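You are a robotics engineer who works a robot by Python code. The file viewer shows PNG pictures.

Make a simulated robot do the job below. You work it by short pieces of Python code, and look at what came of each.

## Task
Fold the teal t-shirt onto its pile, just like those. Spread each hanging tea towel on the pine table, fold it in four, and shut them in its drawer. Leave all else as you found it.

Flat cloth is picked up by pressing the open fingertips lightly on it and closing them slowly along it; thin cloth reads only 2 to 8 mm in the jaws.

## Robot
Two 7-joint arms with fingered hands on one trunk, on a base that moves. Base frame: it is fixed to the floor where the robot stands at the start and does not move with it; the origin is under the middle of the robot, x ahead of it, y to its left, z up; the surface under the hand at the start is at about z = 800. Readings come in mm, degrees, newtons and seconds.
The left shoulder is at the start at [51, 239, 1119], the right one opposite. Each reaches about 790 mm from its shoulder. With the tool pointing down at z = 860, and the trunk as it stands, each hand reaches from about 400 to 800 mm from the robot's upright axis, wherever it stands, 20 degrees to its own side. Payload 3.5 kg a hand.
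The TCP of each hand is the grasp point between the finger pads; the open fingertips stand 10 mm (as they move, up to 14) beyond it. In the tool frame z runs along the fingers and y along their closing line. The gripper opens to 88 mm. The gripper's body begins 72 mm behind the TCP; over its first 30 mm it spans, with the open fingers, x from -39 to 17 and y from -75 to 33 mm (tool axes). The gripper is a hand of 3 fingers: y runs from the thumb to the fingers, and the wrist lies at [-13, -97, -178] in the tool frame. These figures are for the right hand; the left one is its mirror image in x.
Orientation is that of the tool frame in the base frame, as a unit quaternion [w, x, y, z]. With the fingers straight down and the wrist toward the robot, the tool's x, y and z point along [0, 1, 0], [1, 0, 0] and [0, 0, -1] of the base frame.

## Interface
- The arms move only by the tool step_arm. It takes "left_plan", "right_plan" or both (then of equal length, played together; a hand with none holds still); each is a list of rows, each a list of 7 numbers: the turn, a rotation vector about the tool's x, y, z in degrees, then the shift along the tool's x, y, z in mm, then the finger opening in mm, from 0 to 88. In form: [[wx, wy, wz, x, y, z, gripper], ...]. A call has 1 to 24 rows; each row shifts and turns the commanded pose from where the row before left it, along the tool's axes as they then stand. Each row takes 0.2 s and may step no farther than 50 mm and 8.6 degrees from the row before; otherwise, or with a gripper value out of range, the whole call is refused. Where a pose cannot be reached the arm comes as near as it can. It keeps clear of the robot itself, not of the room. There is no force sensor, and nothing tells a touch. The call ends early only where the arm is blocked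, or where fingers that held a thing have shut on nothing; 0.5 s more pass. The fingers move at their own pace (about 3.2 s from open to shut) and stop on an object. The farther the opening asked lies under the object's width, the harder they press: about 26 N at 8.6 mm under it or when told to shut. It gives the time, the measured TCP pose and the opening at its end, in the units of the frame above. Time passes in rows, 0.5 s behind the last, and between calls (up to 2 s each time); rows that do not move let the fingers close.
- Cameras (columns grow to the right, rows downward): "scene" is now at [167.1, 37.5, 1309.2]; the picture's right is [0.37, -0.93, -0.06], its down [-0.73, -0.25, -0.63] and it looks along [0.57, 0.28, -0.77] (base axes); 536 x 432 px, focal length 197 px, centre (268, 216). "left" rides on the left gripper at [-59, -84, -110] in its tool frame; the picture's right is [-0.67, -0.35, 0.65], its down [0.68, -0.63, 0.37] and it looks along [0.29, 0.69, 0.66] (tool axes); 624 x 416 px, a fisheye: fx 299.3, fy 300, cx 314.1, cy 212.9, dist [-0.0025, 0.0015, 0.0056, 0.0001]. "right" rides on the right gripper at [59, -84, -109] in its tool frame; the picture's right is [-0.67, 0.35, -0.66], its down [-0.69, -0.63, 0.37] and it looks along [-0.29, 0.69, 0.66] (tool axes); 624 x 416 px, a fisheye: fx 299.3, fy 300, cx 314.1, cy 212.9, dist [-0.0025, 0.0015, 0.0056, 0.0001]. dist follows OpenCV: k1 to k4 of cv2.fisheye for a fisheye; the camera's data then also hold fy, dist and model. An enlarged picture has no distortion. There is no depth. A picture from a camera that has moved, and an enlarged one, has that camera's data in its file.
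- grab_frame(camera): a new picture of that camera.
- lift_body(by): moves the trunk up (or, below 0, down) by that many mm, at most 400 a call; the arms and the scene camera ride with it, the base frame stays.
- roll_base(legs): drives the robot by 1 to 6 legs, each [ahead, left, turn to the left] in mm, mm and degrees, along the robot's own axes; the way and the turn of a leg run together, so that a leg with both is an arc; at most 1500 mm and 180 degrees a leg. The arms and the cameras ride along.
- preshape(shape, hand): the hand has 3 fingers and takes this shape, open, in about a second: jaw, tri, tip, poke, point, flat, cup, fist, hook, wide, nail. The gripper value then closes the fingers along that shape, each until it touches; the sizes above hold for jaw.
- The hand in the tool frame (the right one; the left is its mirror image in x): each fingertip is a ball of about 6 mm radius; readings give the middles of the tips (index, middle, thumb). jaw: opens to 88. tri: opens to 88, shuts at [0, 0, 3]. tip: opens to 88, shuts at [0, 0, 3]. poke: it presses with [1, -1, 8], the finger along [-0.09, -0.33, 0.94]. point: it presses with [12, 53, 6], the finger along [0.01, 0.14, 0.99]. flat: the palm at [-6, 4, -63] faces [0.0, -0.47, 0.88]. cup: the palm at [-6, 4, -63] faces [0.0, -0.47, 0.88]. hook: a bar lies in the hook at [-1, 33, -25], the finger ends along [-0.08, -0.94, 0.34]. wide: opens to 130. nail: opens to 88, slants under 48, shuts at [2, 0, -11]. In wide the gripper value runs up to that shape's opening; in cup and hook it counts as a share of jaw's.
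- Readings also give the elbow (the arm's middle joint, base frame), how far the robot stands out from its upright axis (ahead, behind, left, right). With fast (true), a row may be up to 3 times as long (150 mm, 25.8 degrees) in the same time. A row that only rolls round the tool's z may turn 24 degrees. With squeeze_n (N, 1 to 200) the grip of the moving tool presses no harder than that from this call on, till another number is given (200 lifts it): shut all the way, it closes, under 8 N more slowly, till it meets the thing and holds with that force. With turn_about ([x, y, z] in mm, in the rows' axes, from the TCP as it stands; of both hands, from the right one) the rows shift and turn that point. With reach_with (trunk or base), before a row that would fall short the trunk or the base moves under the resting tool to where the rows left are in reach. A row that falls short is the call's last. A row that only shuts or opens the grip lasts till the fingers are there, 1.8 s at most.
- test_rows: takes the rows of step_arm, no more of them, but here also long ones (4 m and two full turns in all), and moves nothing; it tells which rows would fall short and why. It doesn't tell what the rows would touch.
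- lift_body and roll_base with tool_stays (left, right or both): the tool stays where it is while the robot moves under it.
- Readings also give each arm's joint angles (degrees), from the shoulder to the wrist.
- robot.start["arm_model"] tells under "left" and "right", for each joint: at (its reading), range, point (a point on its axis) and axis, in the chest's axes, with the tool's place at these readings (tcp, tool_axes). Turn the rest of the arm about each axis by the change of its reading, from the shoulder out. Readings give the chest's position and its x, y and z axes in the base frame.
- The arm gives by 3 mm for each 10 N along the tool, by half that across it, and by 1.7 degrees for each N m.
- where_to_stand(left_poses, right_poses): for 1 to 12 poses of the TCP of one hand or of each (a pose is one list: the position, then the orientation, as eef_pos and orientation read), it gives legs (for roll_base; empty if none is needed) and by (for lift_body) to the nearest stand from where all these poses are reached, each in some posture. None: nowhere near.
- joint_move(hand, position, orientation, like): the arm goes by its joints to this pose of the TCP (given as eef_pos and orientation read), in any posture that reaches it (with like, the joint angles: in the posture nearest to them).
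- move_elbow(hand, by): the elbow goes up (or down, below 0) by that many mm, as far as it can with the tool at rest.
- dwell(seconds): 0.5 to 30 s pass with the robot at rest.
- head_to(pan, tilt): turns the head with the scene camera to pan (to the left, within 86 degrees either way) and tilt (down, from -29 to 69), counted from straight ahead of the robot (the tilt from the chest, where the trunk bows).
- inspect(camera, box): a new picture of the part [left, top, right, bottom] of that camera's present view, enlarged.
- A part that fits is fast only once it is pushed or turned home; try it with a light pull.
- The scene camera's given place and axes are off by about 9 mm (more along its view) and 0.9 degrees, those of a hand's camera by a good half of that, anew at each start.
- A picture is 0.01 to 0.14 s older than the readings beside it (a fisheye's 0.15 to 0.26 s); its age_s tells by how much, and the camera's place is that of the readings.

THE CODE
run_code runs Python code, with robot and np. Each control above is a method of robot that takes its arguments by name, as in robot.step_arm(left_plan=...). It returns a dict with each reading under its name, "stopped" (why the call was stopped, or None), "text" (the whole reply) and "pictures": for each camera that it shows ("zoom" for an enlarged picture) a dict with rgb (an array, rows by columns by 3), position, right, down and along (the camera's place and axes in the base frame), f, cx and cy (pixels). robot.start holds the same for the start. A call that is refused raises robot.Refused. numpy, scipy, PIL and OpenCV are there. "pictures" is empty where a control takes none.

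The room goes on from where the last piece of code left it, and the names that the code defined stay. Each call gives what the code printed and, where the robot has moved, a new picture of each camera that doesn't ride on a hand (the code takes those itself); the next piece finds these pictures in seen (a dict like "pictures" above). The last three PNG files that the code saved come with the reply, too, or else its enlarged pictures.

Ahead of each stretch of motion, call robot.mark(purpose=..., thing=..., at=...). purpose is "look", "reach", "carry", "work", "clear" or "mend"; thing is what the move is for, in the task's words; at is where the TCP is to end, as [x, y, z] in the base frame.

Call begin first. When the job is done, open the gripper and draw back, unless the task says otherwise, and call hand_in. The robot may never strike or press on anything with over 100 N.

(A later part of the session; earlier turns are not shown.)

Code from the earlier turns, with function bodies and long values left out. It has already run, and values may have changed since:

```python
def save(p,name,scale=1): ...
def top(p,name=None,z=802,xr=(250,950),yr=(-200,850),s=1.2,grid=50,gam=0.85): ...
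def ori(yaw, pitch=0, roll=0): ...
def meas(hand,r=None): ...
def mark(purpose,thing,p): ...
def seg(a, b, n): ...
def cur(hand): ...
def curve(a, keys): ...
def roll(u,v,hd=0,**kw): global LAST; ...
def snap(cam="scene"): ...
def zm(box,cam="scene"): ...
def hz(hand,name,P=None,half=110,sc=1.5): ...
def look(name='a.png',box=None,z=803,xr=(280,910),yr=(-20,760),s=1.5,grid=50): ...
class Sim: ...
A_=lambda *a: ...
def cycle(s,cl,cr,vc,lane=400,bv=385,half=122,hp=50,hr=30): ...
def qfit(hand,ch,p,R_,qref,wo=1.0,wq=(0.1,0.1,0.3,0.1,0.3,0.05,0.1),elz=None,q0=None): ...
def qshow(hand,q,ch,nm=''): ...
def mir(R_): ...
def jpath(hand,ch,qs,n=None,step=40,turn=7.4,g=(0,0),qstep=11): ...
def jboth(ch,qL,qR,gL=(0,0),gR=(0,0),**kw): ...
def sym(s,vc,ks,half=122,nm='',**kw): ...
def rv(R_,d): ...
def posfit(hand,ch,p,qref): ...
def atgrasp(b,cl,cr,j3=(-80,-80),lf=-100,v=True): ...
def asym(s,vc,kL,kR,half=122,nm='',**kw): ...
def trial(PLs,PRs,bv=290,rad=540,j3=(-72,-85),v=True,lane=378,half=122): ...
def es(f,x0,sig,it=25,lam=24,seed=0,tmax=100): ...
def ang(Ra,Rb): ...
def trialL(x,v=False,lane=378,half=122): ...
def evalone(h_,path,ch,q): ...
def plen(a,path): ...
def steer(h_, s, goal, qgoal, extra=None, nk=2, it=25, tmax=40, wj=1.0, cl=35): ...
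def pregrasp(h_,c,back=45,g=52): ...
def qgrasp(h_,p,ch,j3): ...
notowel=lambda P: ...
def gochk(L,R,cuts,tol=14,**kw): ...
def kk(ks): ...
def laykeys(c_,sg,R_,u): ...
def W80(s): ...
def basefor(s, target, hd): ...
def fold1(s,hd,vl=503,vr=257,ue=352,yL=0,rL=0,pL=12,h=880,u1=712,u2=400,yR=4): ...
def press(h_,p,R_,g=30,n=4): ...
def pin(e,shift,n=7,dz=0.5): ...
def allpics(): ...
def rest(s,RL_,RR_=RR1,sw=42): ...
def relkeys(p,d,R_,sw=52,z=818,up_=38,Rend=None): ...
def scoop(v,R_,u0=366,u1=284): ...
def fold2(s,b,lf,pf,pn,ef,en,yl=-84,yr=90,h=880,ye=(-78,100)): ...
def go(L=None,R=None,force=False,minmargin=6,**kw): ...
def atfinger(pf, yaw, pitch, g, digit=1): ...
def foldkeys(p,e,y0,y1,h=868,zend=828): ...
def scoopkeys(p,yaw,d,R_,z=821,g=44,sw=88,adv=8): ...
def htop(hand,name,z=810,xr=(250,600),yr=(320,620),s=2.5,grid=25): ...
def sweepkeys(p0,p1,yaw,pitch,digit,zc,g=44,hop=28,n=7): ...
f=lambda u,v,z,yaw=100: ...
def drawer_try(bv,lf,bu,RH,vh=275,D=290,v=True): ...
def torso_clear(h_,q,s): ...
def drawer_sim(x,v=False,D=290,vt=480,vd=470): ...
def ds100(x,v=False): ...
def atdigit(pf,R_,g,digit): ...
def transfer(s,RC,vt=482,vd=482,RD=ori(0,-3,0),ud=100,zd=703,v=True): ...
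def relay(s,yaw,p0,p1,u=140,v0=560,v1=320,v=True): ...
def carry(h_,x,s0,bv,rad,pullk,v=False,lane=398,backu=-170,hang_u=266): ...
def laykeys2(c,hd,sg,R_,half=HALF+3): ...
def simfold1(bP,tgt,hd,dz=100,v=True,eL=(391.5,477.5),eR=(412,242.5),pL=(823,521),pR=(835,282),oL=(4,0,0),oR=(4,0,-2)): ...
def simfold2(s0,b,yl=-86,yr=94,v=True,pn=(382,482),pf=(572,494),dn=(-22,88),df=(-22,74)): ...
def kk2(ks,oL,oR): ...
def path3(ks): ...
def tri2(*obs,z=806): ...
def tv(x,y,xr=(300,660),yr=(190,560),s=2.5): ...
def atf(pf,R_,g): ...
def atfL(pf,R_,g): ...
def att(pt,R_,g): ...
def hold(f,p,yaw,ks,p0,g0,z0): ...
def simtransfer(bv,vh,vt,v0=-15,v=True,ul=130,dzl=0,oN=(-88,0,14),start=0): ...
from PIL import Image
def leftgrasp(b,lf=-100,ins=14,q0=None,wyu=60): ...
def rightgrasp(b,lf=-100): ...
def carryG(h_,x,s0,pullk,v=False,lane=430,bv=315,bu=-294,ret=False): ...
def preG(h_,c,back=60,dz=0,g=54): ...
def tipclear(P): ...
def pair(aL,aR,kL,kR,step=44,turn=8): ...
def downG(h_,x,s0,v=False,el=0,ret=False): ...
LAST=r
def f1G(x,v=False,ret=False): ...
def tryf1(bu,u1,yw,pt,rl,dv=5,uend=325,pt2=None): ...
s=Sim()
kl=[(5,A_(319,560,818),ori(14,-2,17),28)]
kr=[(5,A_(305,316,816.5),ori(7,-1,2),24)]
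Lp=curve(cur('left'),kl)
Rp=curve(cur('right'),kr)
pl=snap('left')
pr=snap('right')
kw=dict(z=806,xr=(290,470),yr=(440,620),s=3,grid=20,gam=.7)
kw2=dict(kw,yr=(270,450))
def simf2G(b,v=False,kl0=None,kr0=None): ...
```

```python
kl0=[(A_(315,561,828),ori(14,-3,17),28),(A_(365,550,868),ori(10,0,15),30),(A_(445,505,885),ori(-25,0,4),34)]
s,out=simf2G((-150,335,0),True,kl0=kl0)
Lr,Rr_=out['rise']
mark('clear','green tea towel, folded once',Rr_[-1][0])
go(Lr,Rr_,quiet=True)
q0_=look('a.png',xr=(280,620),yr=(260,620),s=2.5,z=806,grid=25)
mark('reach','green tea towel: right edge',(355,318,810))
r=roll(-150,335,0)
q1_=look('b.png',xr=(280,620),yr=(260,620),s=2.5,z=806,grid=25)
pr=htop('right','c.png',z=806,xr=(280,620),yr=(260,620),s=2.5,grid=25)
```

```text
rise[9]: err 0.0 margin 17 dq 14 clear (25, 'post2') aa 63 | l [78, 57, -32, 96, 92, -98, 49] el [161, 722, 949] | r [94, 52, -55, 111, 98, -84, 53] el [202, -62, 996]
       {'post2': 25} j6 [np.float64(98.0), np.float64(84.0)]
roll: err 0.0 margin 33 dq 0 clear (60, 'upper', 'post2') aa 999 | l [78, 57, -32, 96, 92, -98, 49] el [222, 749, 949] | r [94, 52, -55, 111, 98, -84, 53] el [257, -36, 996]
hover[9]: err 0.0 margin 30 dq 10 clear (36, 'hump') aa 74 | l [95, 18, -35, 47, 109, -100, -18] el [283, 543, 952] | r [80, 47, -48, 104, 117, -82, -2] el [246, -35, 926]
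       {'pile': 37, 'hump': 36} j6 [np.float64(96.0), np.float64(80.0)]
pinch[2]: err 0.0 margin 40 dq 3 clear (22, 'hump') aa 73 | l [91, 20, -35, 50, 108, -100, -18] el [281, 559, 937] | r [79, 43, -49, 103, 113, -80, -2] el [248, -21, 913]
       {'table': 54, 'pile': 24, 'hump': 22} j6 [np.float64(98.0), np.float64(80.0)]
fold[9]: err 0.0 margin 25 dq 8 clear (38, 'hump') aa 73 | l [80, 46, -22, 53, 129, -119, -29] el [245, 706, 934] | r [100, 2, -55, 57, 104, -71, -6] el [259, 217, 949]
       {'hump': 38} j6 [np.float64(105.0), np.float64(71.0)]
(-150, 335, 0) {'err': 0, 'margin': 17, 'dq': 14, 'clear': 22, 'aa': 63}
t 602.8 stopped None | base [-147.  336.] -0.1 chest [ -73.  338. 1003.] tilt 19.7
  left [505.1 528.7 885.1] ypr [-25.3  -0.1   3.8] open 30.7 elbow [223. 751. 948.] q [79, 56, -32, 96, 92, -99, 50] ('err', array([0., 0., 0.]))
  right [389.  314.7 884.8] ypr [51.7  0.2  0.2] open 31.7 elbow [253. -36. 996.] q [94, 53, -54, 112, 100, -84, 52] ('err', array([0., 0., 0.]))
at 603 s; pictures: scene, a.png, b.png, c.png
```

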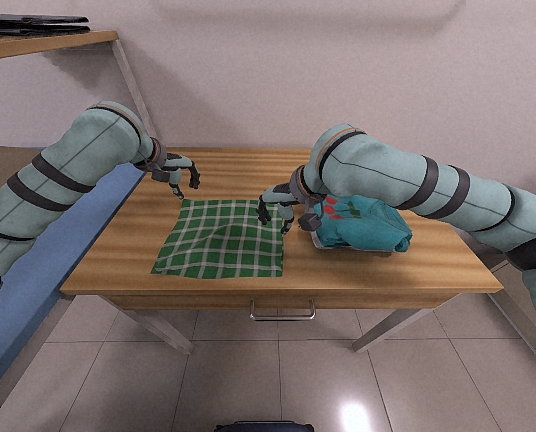

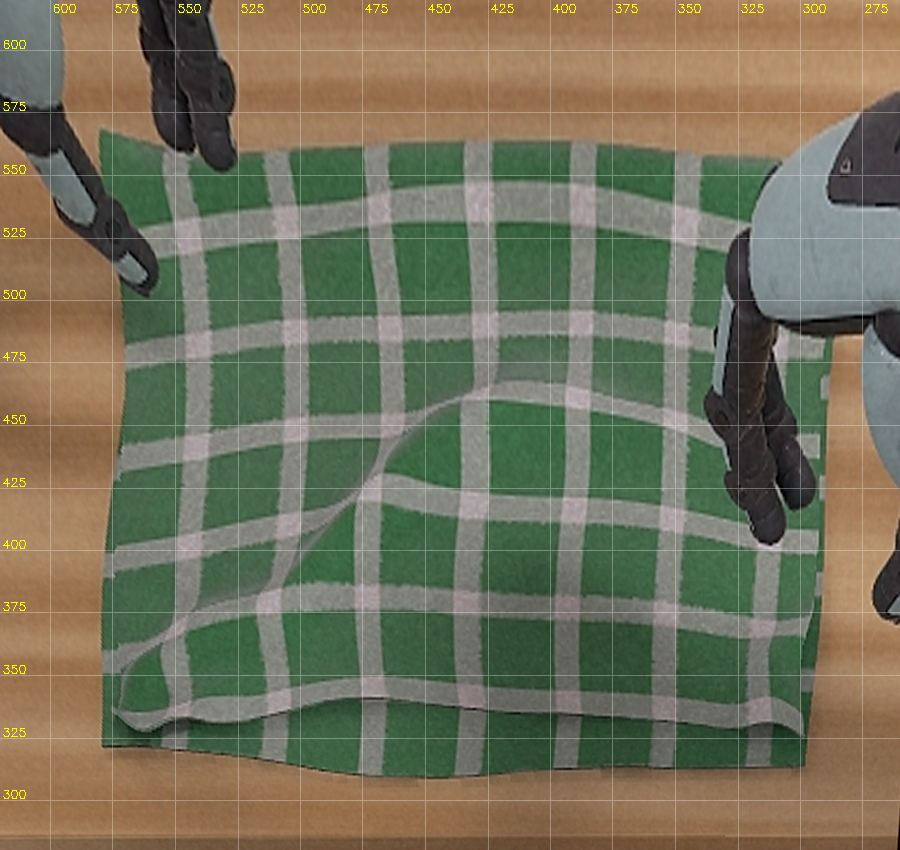

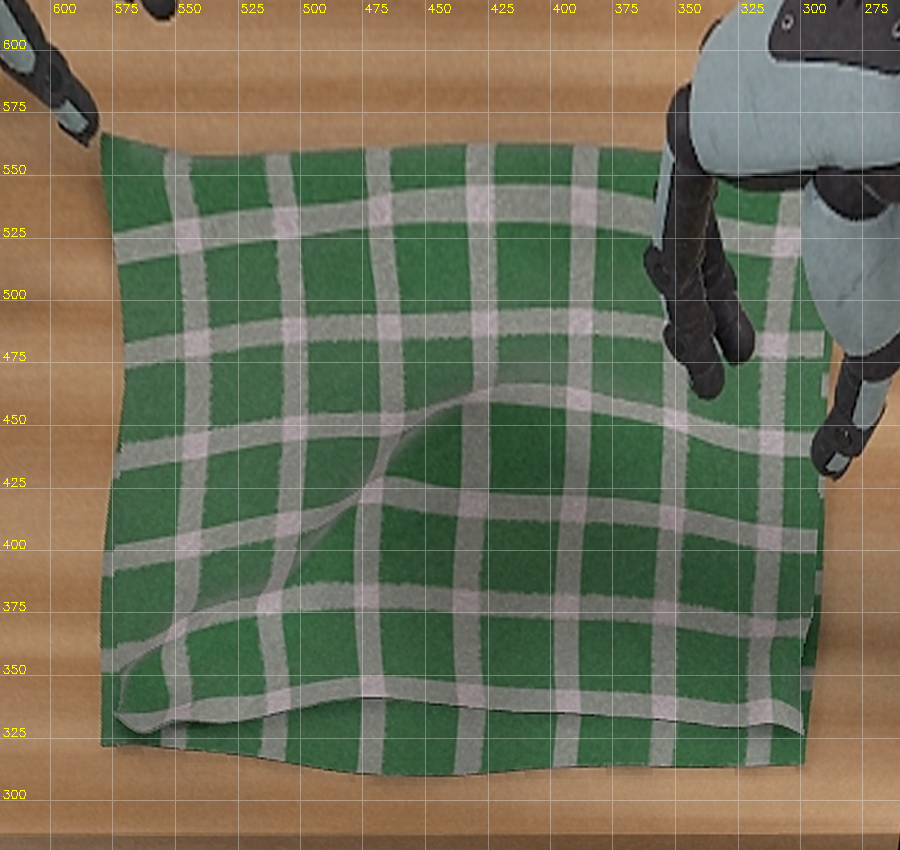

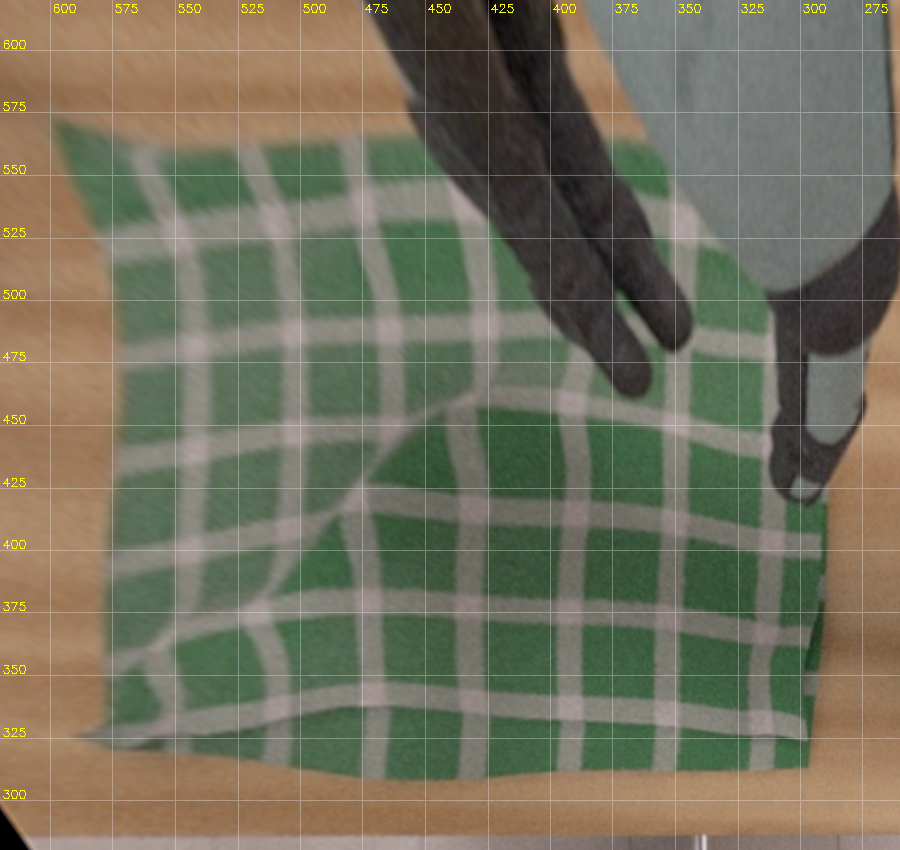

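```python
s=Sim()
Lp,Rp=s.keys([(A_(510,380,875),ori(-70,0,0),36),att((512,331,824),ori(-87,-3.3,0),38)],[(A_(362,316,866),ori(78,2,0),38),atf((356,341,822),ori(90,3.3,0),39)],'hover');print(W80(s))
go(Lp,Rp)
pl=snap('left');pr=snap('right')
kw=dict(z=804,xr=(460,580),yr=(250,370),s=4.5,grid=10,gam=.7);kw2=dict(kw,xr=(295,415))
Image.fromarray(np.hstack([top(pl,None,**kw),top(pr,None,**kw2)])).save('a.png')
zL=hz('left','b.png',half=80,sc=1.0);zR=hz('right','c.png',half=80,sc=1.0);print(LAST['left_fingertips'],LAST['right_fingertips'])
```

```text
hover[9]: err 0.0 margin 32 dq 10 clear (33, 'pile') aa 77 | l [94, 19, -35, 48, 108, -100, -16] el [286, 546, 947] | r [79, 48, -48, 107, 114, -80, 1] el [245, -41, 925]
{'pile': 33, 'hump': 36}
t 605.7 stopped None | base [-147.  336.] -0.1 chest [ -73.  337. 1003.] tilt 19.7
  left [513.6 305.9 824.8] ypr [-87.3  -3.3  -0.1] open 35.0 elbow [282. 545. 950.] q [96, 18, -35, 47, 109, -100, -16] ('err', array([ 0.3, -0. , -0.8]))
  right [356.4 314.7 823.1] ypr [89.8  3.6  0.3] open 36.7 elbow [239. -41. 926.] q [80, 49, -47, 107, 116, -80, 1] ('err', array([ 0.4, -0.6, -0.4]))
  >> ["left joints allow a turn about the tool's z of: [10.0, -90.0]", "right joints allow a turn about the tool's z of: [120.0, -70.0]"]
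[[-5.1, 25.5, 4.0], [8.9, 24.4, 3.9], [0.8, -25.0, 2.9]] [[4.7, 25.2, 4.2], [-10.5, 25.6, 2.6], [-0.4, -25.9, 3.0]]
at 606 s; pictures: scene, a.png, b.png, c.png
```

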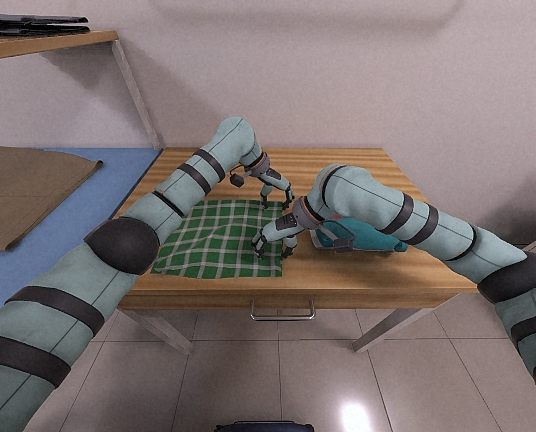

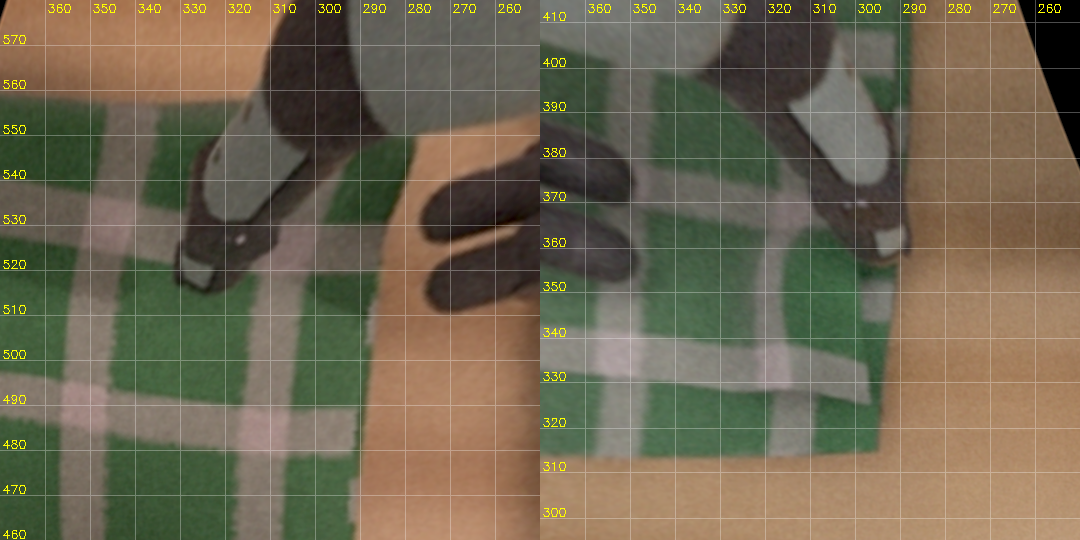

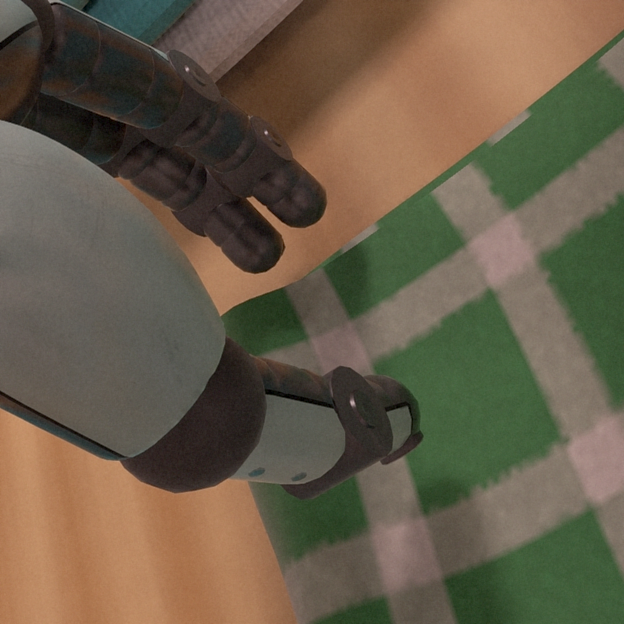

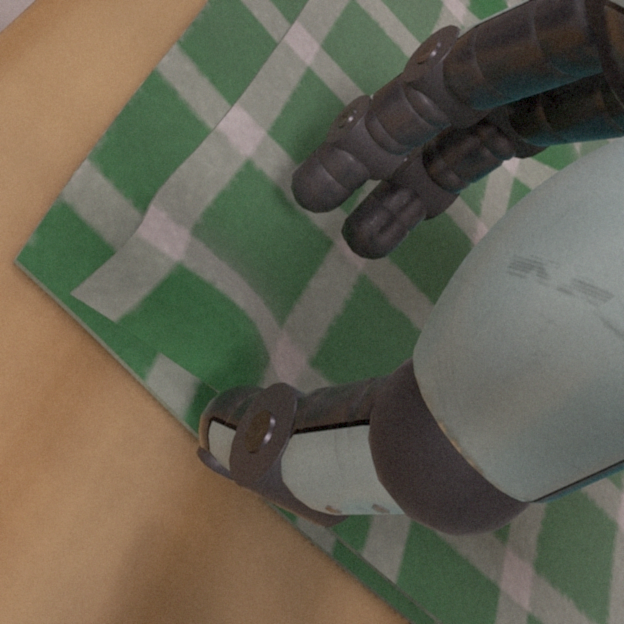

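```python
Lp=curve(cur('left'),[(3,)+att((512,331,807),ori(-87,-3.3,0),38)])+hold(att,(512,331),-87,[(1,-3.3,38,807),(11,-4,0,806.5),(2,-4,0,806.5)],-3.3,38,807)
Rp=curve(cur('right'),[(3,)+atf((357,336.5,807),ori(90,3.3,0),39)])+hold(atf,(357,336.5),90,[(1,3.3,39,807),(11,4,0,806.5),(2,4,0,806.5)],3.3,39,807)
aL,aR=Lp[-1],Rp[-1]
Lu=curve(aL,[(3,aL[0]+[0,8,32],ori(-87,0,0),0)]);Ru=curve(aR,[(3,aR[0]+[0,8,32],ori(90,0,0),0)])
s=Sim();s.arms(Lp+Lu,Rp+Ru);print(W80(s))
go(Lp,Rp);print(LAST['left_fingertips'],LAST['right_fingertips'])
zL=hz('left','a.png',half=70,sc=1.1);zR=hz('right','b.png',half=70,sc=1.1)
save(zm([225,190,315,285]),'c.png',1.5)
```

```text
arms[20]: err 0.0 margin 37 dq 3 clear (20, 'pile') aa 78 | l [91, 24, -33, 55, 112, -101, -15] el [285, 577, 941] | r [86, 45, -51, 104, 115, -83, 7] el [263, -15, 946]
{'table': 55, 'pile': 20, 'hump': 24}
t 609.6 stopped None | base [-147.  336.] -0.1 chest [ -75.  337. 1003.] tilt 19.6
  left [511.5 324.  811.5] ypr [-87.4  -3.7   0. ] open 5.0 elbow [280. 561. 937.] q [92, 20, -35, 50, 109, -101, -17] ('err', array([-0.8, -0.8,  2.4]))
  right [356.1 330.1 810.8] ypr [89.9  4.3  0.2] open 6.7 elbow [242. -29. 916.] q [79, 46, -48, 106, 113, -79, 1] ('err', array([-0.9, -0.2,  1.7]))
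  >> ["left joints allow a turn about the tool's z of: [10.0, -90.0]", "right joints allow a turn about the tool's z of: [120.0, -80.0]"]
[[-5.3, 9.1, 2.4], [9.3, 3.6, 1.2], [-2.8, -1.9, -0.6]] [[5.1, 6.7, 2.9], [-9.4, 10.3, 3.5], [-0.2, -4.1, 0.1]]
at 610 s; pictures: scene, a.png, b.png, c.png
```

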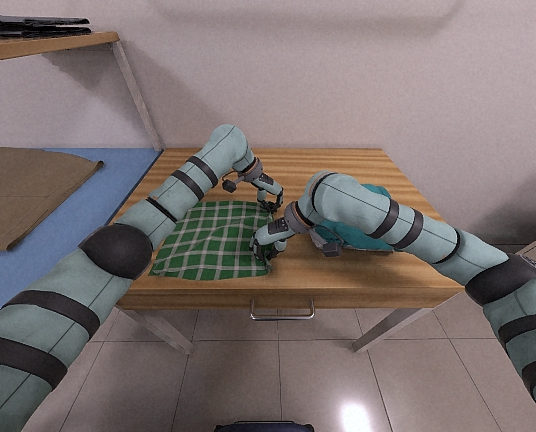

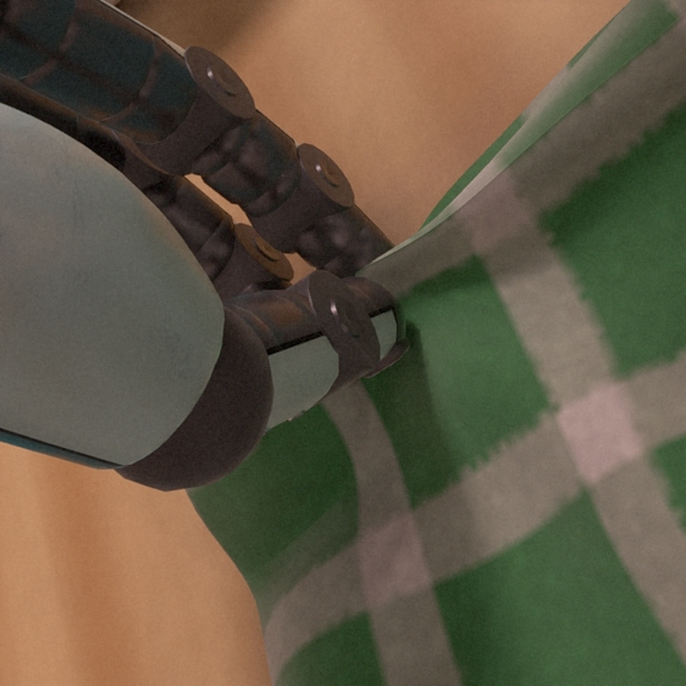

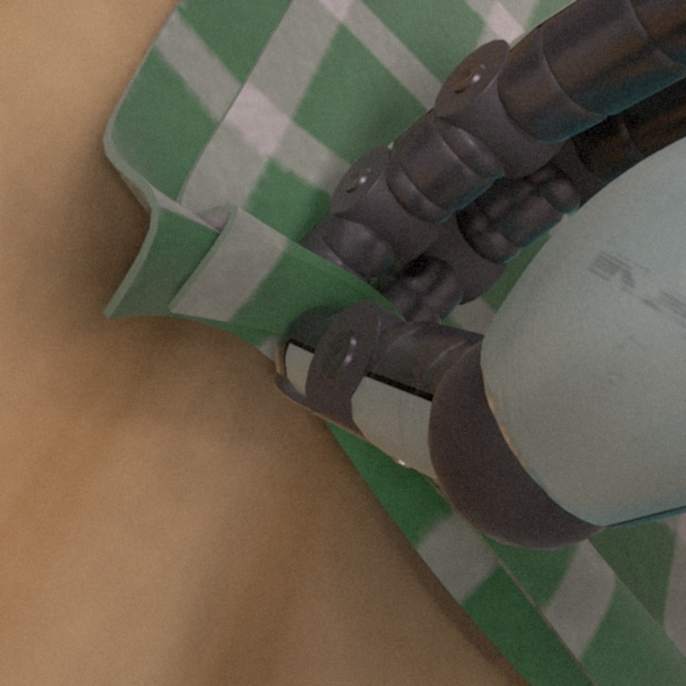

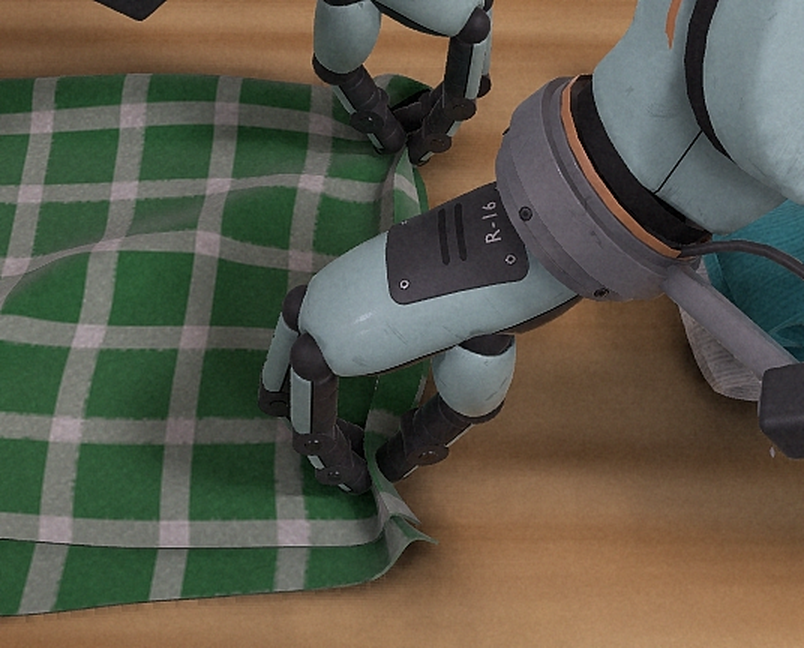

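```python
aL,aR=cur('left'),cur('right')
oL_=ori(-87,3,0);oR_=ori(90,-3,0)
Lp=curve(aL,[(3,aL[0]+[0,10,32],ori(-87,0,0),0),(2,A_(512,372,872),ori(-87,0,0),0),(3,A_(512,462,872),oL_,0),(3,A_(512,522,829),oL_,0)])
Rp=curve(aR,[(3,aR[0]+[0,10,32],ori(90,0,0),0),(2,A_(357,378,872),ori(90,0,0),0),(3,A_(357,468,872),oR_,0),(3,A_(357,528,829),oR_,0)])
s=Sim();s.arms(Lp,Rp);print(W80(s))
mark('work','green tea towel: second fold',Rp[-1][0])
go(Lp,Rp)
q=look('a.png',xr=(280,620),yr=(380,660),s=2.8,z=808,grid=25)
zL=hz('left','b.png',half=110,sc=1.0);zR=hz('right','c.png',half=110,sc=1.0)
```

```text
arms[11]: err 0.0 margin 35 dq 6 clear (32, 'hump') aa 77 | l [78, 43, -23, 62, 127, -113, -24] el [252, 694, 920] | r [101, 12, -60, 72, 106, -80, 9] el [281, 171, 966]
{'table': 59, 'pile': 39, 'hump': 32}
t 612.9 stopped None | base [-147.  336.] -0.1 chest [ -73.  339. 1003.] tilt 19.7
  left [513.4 523.1 827.6] ypr [-87.    3.    0.2] open 4.6 elbow [248. 695. 920.] q [80, 43, -23, 62, 127, -113, -23] ('err', array([ 1.4,  1.1, -1.4]))
  right [357.1 528.9 828.3] ypr [90.2 -3.   0.1] open 4.3 elbow [278. 171. 967.] q [102, 13, -60, 73, 107, -80, 10] ('err', array([ 0.1,  0.9, -0.7]))
  >> ["left joints allow a turn about the tool's z of: [30.0, -90.0]", "right joints allow a turn about the tool's z of: [90.0, -40.0]"]
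at 613 s; pictures: scene, a.png, b.png, c.png
```

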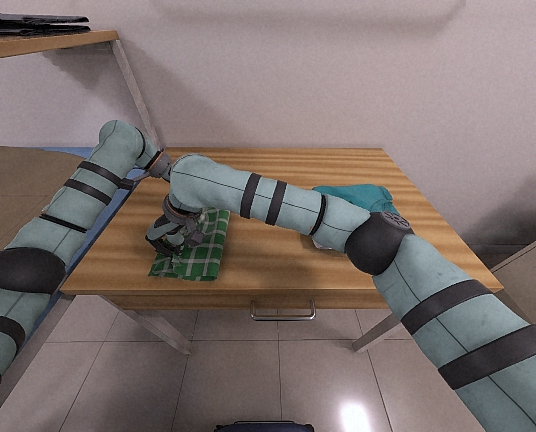

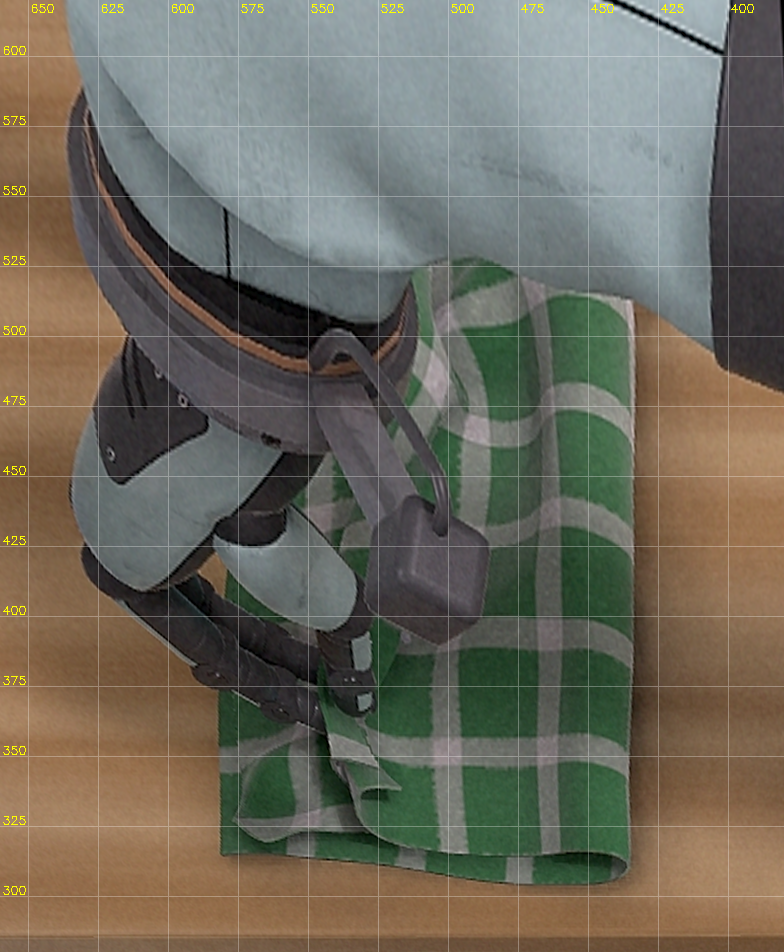

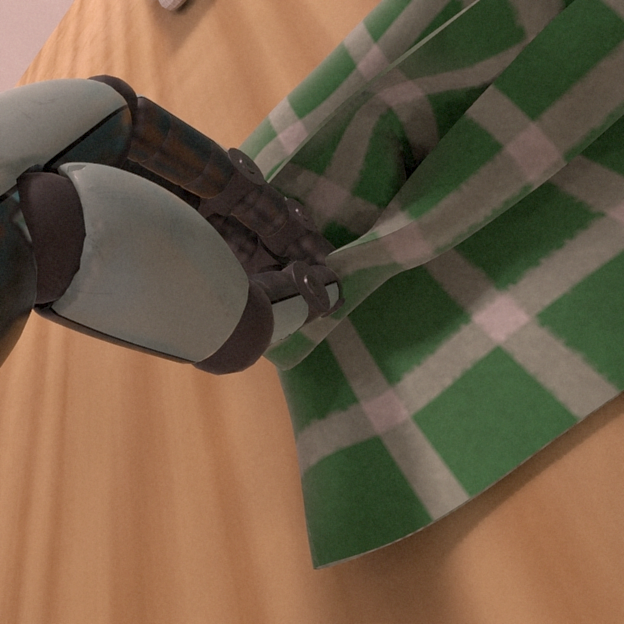

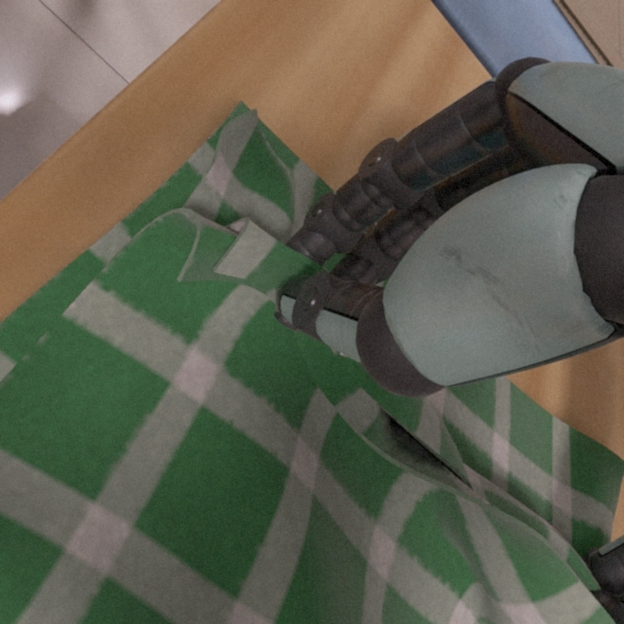

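```python
oR3=ori(90,9,0)
Lp=curve(cur('left'),[(2,A_(512,537,828),oL_,0),(5,A_(512,549,826),ori(-87,0,0),24),(6,A_(511,584,825),ori(-87,0,0),24),(3,A_(513,586,872),ori(-87,0,0),20),(3,A_(535,590,880),ori(-88,0,0),12)])
Rp=curve(cur('right'),[(2,A_(357,541,827),oR_,0),(7,)+att((355,511,822),ori(90,3,0),38),(1,)+att((353,511,816),oR3,38),(7,)+att((350,576,816),oR3,38),(2,)+att((352,570,858),oR3,38)])
s=Sim();s.arms(Lp,Rp);print(W80(s))
assert s.worst['aa']>20
go(Lp,Rp)
pl=snap('left');pr=snap('right');kw=dict(z=810,xr=(280,600),yr=(400,640),s=2.4,grid=25,gam=.7)
Image.fromarray(np.hstack([top(pl,None,**kw),top(pr,None,**kw)])).save('a.png')
save(pl,'b.png',1.5);save(pr,'c.png',1.5)
```

```text
arms[19]: err 0.0 margin 26 dq 7 clear (18, 'hump') aa 69 | l [90, 46, -25, 42, 134, -126, -28] el [267, 687, 981] | r [102, 5, -55, 65, 102, -70, 3] el [270, 206, 965]
{'pile': 44, 'shelf': 47, 'hump': 18}
t 617.9 stopped None | base [-147.  336.] -0.1 chest [ -73.  339. 1003.] tilt 19.7
  left [535.6 590.3 878.3] ypr [-88.1  -0.2  -0.1] open 12.7 elbow [264. 688. 982.] q [92, 46, -25, 42, 134, -127, -28] ('err', array([ 0.6,  0.3, -1.7]))
  right [352.7 595.1 864. ] ypr [89.8  9.  -0.1] open 36.5 elbow [267. 206. 964.] q [103, 6, -54, 66, 102, -71, 4] ('err', array([ 0.7,  0.8, -0.9]))
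  >> ["left joints allow a turn about the tool's z of: [10.0, -190.0]", "right joints allow a turn about the tool's z of: [80.0, -30.0]"]
at 618 s; pictures: scene, a.png, b.png, c.png
```

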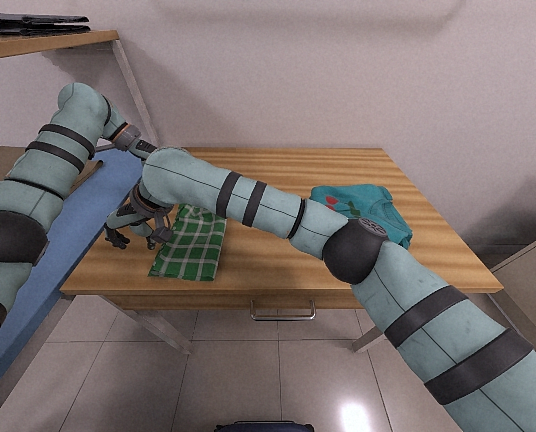

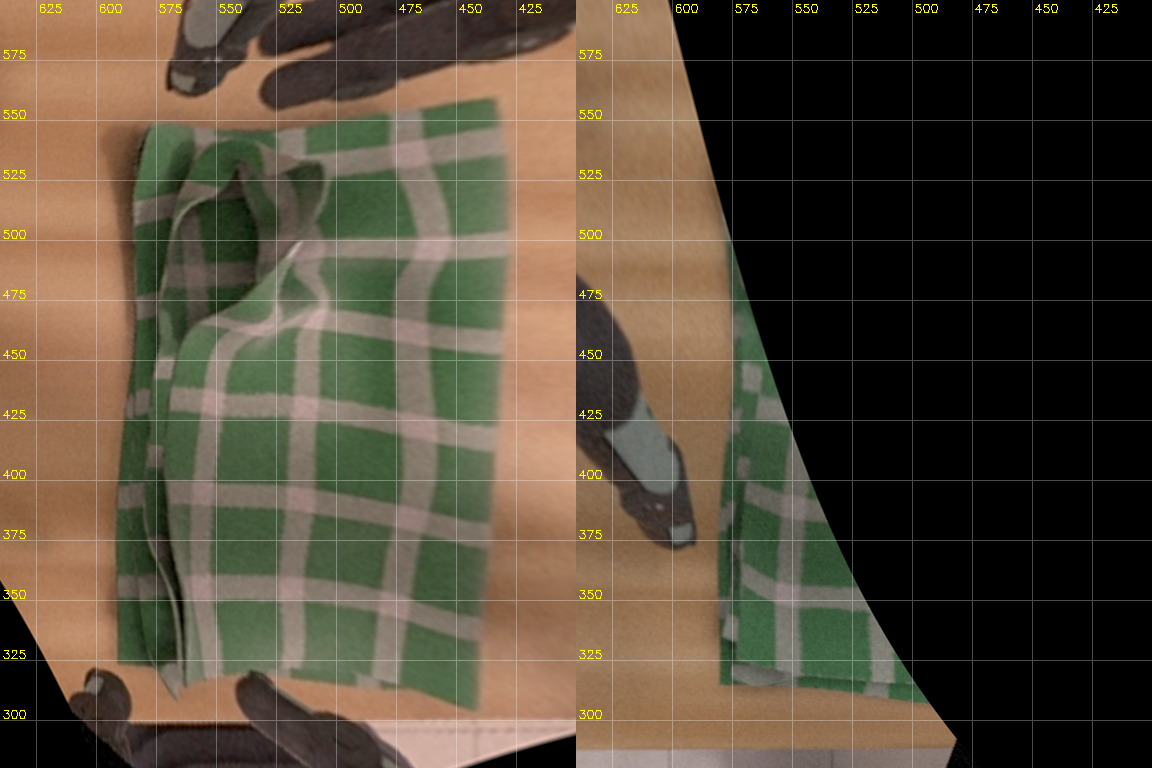

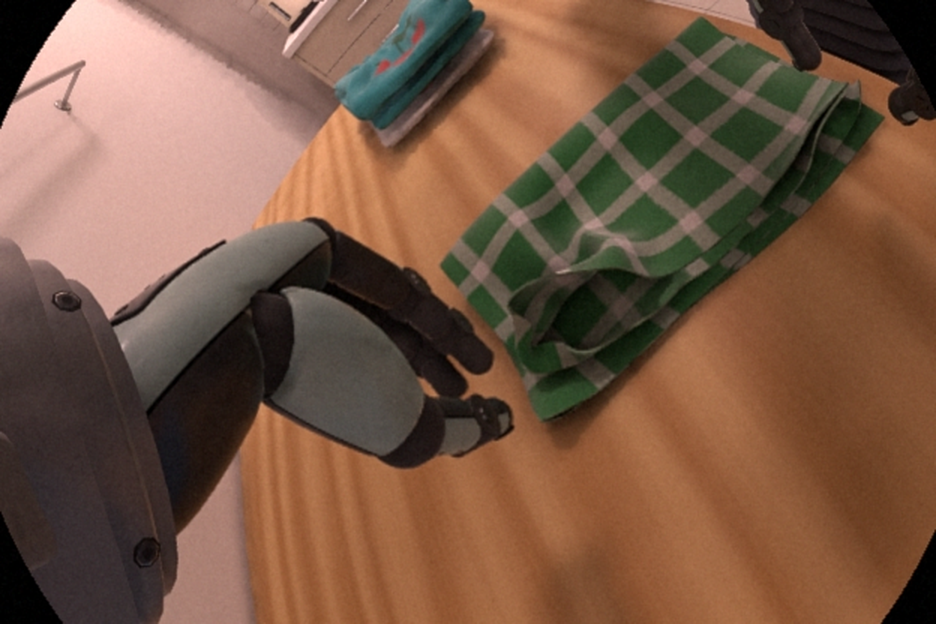

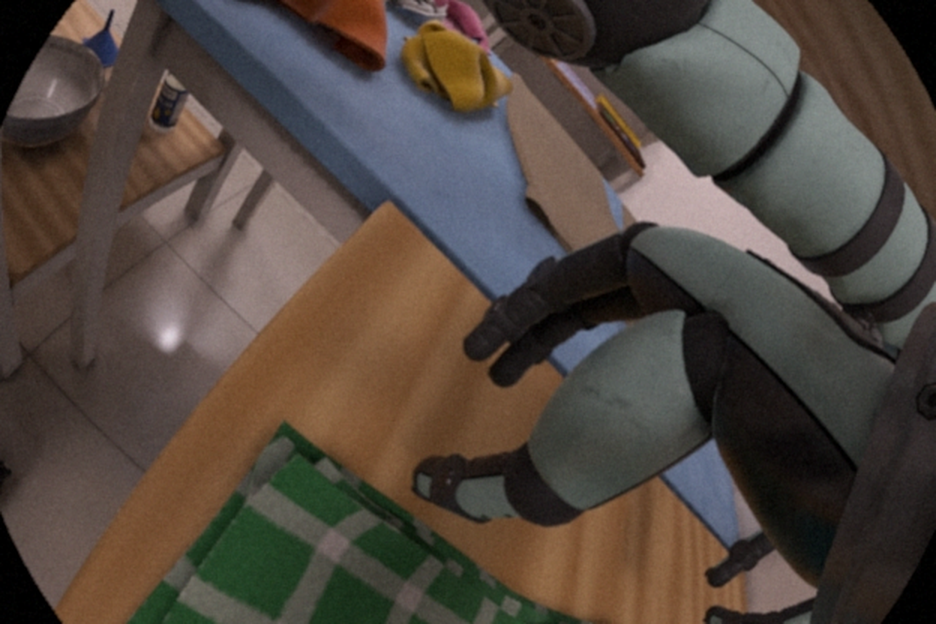

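```python
oL_=ori(-90,0,0)
Lp=curve(cur('left'),[(4,A_(504,484,868),oL_,3),(2,A_(502,480,823),oL_,3),(3,A_(503,510,821),oL_,3),(7,A_(508,580,820),oL_,3),(2,A_(514,586,872),oL_,3)])
Rp=curve(cur('right'),[(4,A_(350,505,880),ori(88,2,0),46),(14,A_(350,505,880),ori(88,2,0),46)])
s=Sim();s.arms(Lp,Rp);print(W80(s))
assert s.worst['aa']>20
mark('mend','green tea towel: turned-back flap of the outer layer',(508,580,820))
go(Lp,Rp)
pl=snap('left');pr=snap('right');kw=dict(z=810,xr=(280,600),yr=(400,640),s=2.4,grid=25,gam=.7)
Image.fromarray(np.hstack([top(pl,None,**kw),top(pr,None,**kw)])).save('a.png')
save(pl,'b.png',1.5);save(pr,'c.png',1.5)
```

```text
arms[18]: err 0.0 margin 27 dq 11 clear (41, 'hump') aa 74 | l [85, 49, -24, 53, 137, -126, -25] el [254, 709, 962] | r [101, 20, -56, 83, 107, -80, 16] el [290, 133, 980]
{'table': 54, 'shelf': 56, 'hump': 41}
t 622.1 stopped None | base [-147.  336.] -0.1 chest [ -72.  339. 1003.] tilt 19.7
  left [514.8 586.5 870.5] ypr [-90.1  -0.1  -0.1] open 1.9 elbow [251. 711. 963.] q [86, 49, -25, 53, 138, -126, -24] ('err', array([ 0.8,  0.5, -1.5]))
  right [350.4 505.6 878.8] ypr [87.8  1.9 -0.1] open 45.6 elbow [285. 132. 979.] q [102, 21, -55, 84, 108, -80, 16] ('err', array([ 0.4,  0.6, -1.2]))
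  >> ["left joints allow a turn about the tool's z of: [20.0, -160.0]", "right joints allow a turn about the tool's z of: [100.0, -60.0]"]
at 622 s; pictures: scene, a.png, b.png, c.png
```

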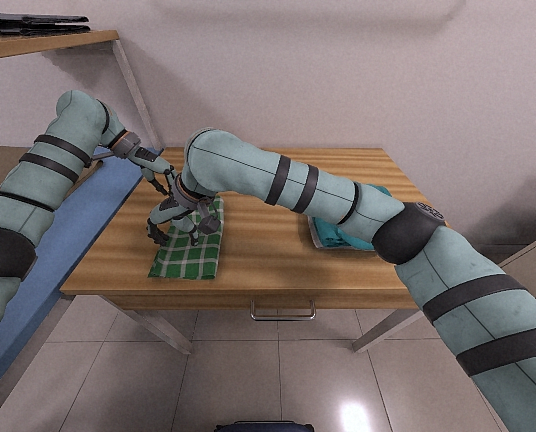

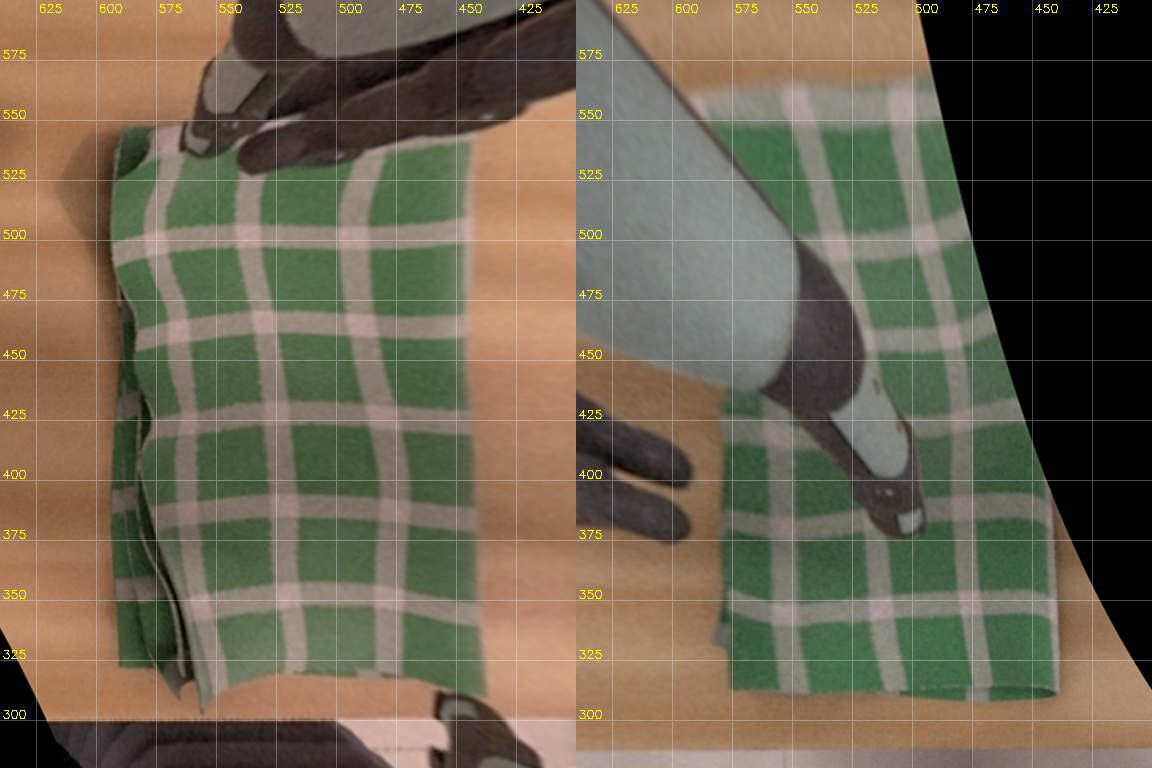

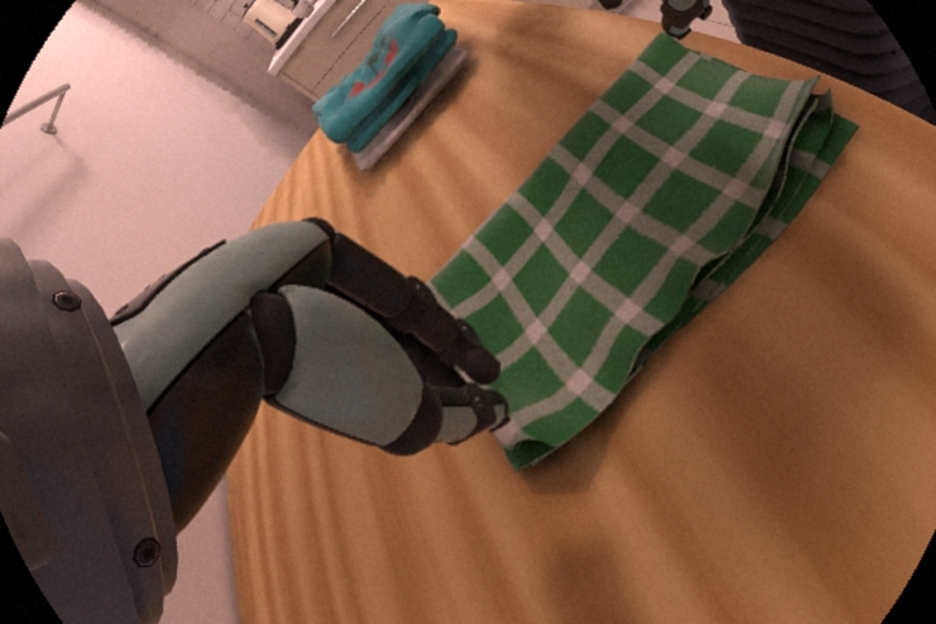

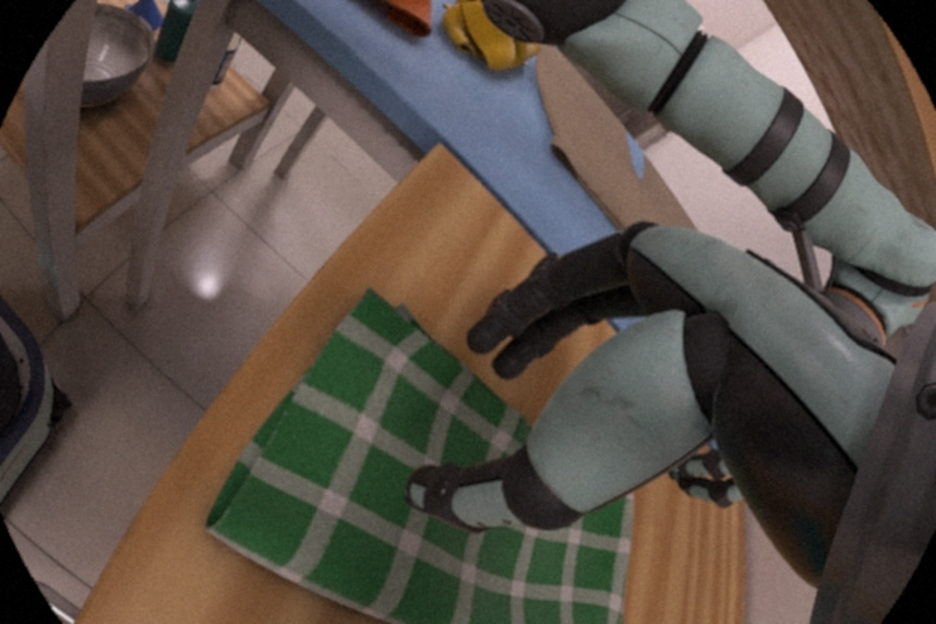

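```python
Rp=curve(cur('right'),[(3,A_(378,512,835),ori(88,0,0),48),(2,A_(380,512,813.2),ori(88,0,0),48)])
Rp+=seg(Rp[-1],(A_(312,503,813),ori(88,0,0),48),8)
Lp=curve(cur('left'),[(8,A_(490,560,930),ori(-62,6,6),44),(5,A_(470,545,935),ori(-52,7,3),46)])
s=Sim();s.arms(Lp,Rp);print(W80(s))
assert s.worst['aa']>20
mark('carry','green tea towel: to the table edge',Rp[-1][0])
go(Lp,Rp)
pl=snap('left');pr=snap('right');kw=dict(z=806,xr=(220,540),yr=(400,640),s=2.4,grid=25,gam=.7);zs=zm([130,190,250,320])
Image.fromarray(np.hstack([top(pl,None,**kw),top(zs,None,**kw)])).save('a.png')
save(zs,'b.png',1.3);save(pr,'c.png',1.5)
```

```text
arms[13]: err 0.0 margin 28 dq 5 clear (21, 'hump') aa 98 | l [72, 63, -19, 98, 113, -94, 18] el [198, 781, 952] | r [95, 19, -61, 91, 97, -76, 21] el [284, 125, 941]
{'pile': 47, 'shelf': 41, 'post2': 57, 'hump': 21}
t 625.9 stopped None | base [-147.  336.] -0.1 chest [ -73.  339. 1003.] tilt 19.7
  left [470.5 545.9 933.9] ypr [-52.1   7.4   3. ] open 45.1 elbow [198. 780. 947.] q [73, 62, -18, 97, 113, -96, 19] ('err', array([ 0.5,  0.9, -1.1]))
  right [311.4 503.3 812.6] ypr [88. -0.  0.] open 37.7 elbow [280. 125. 941.] q [95, 20, -61, 92, 98, -77, 22] ('err', array([-0.6,  0.3, -0.4]))
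  >> ["left joints allow a turn about the tool's z of: [70.0, -110.0]", "right joints allow a turn about the tool's z of: [100.0, -80.0]"]
at 626 s; pictures: scene, a.png, b.png, c.png
```

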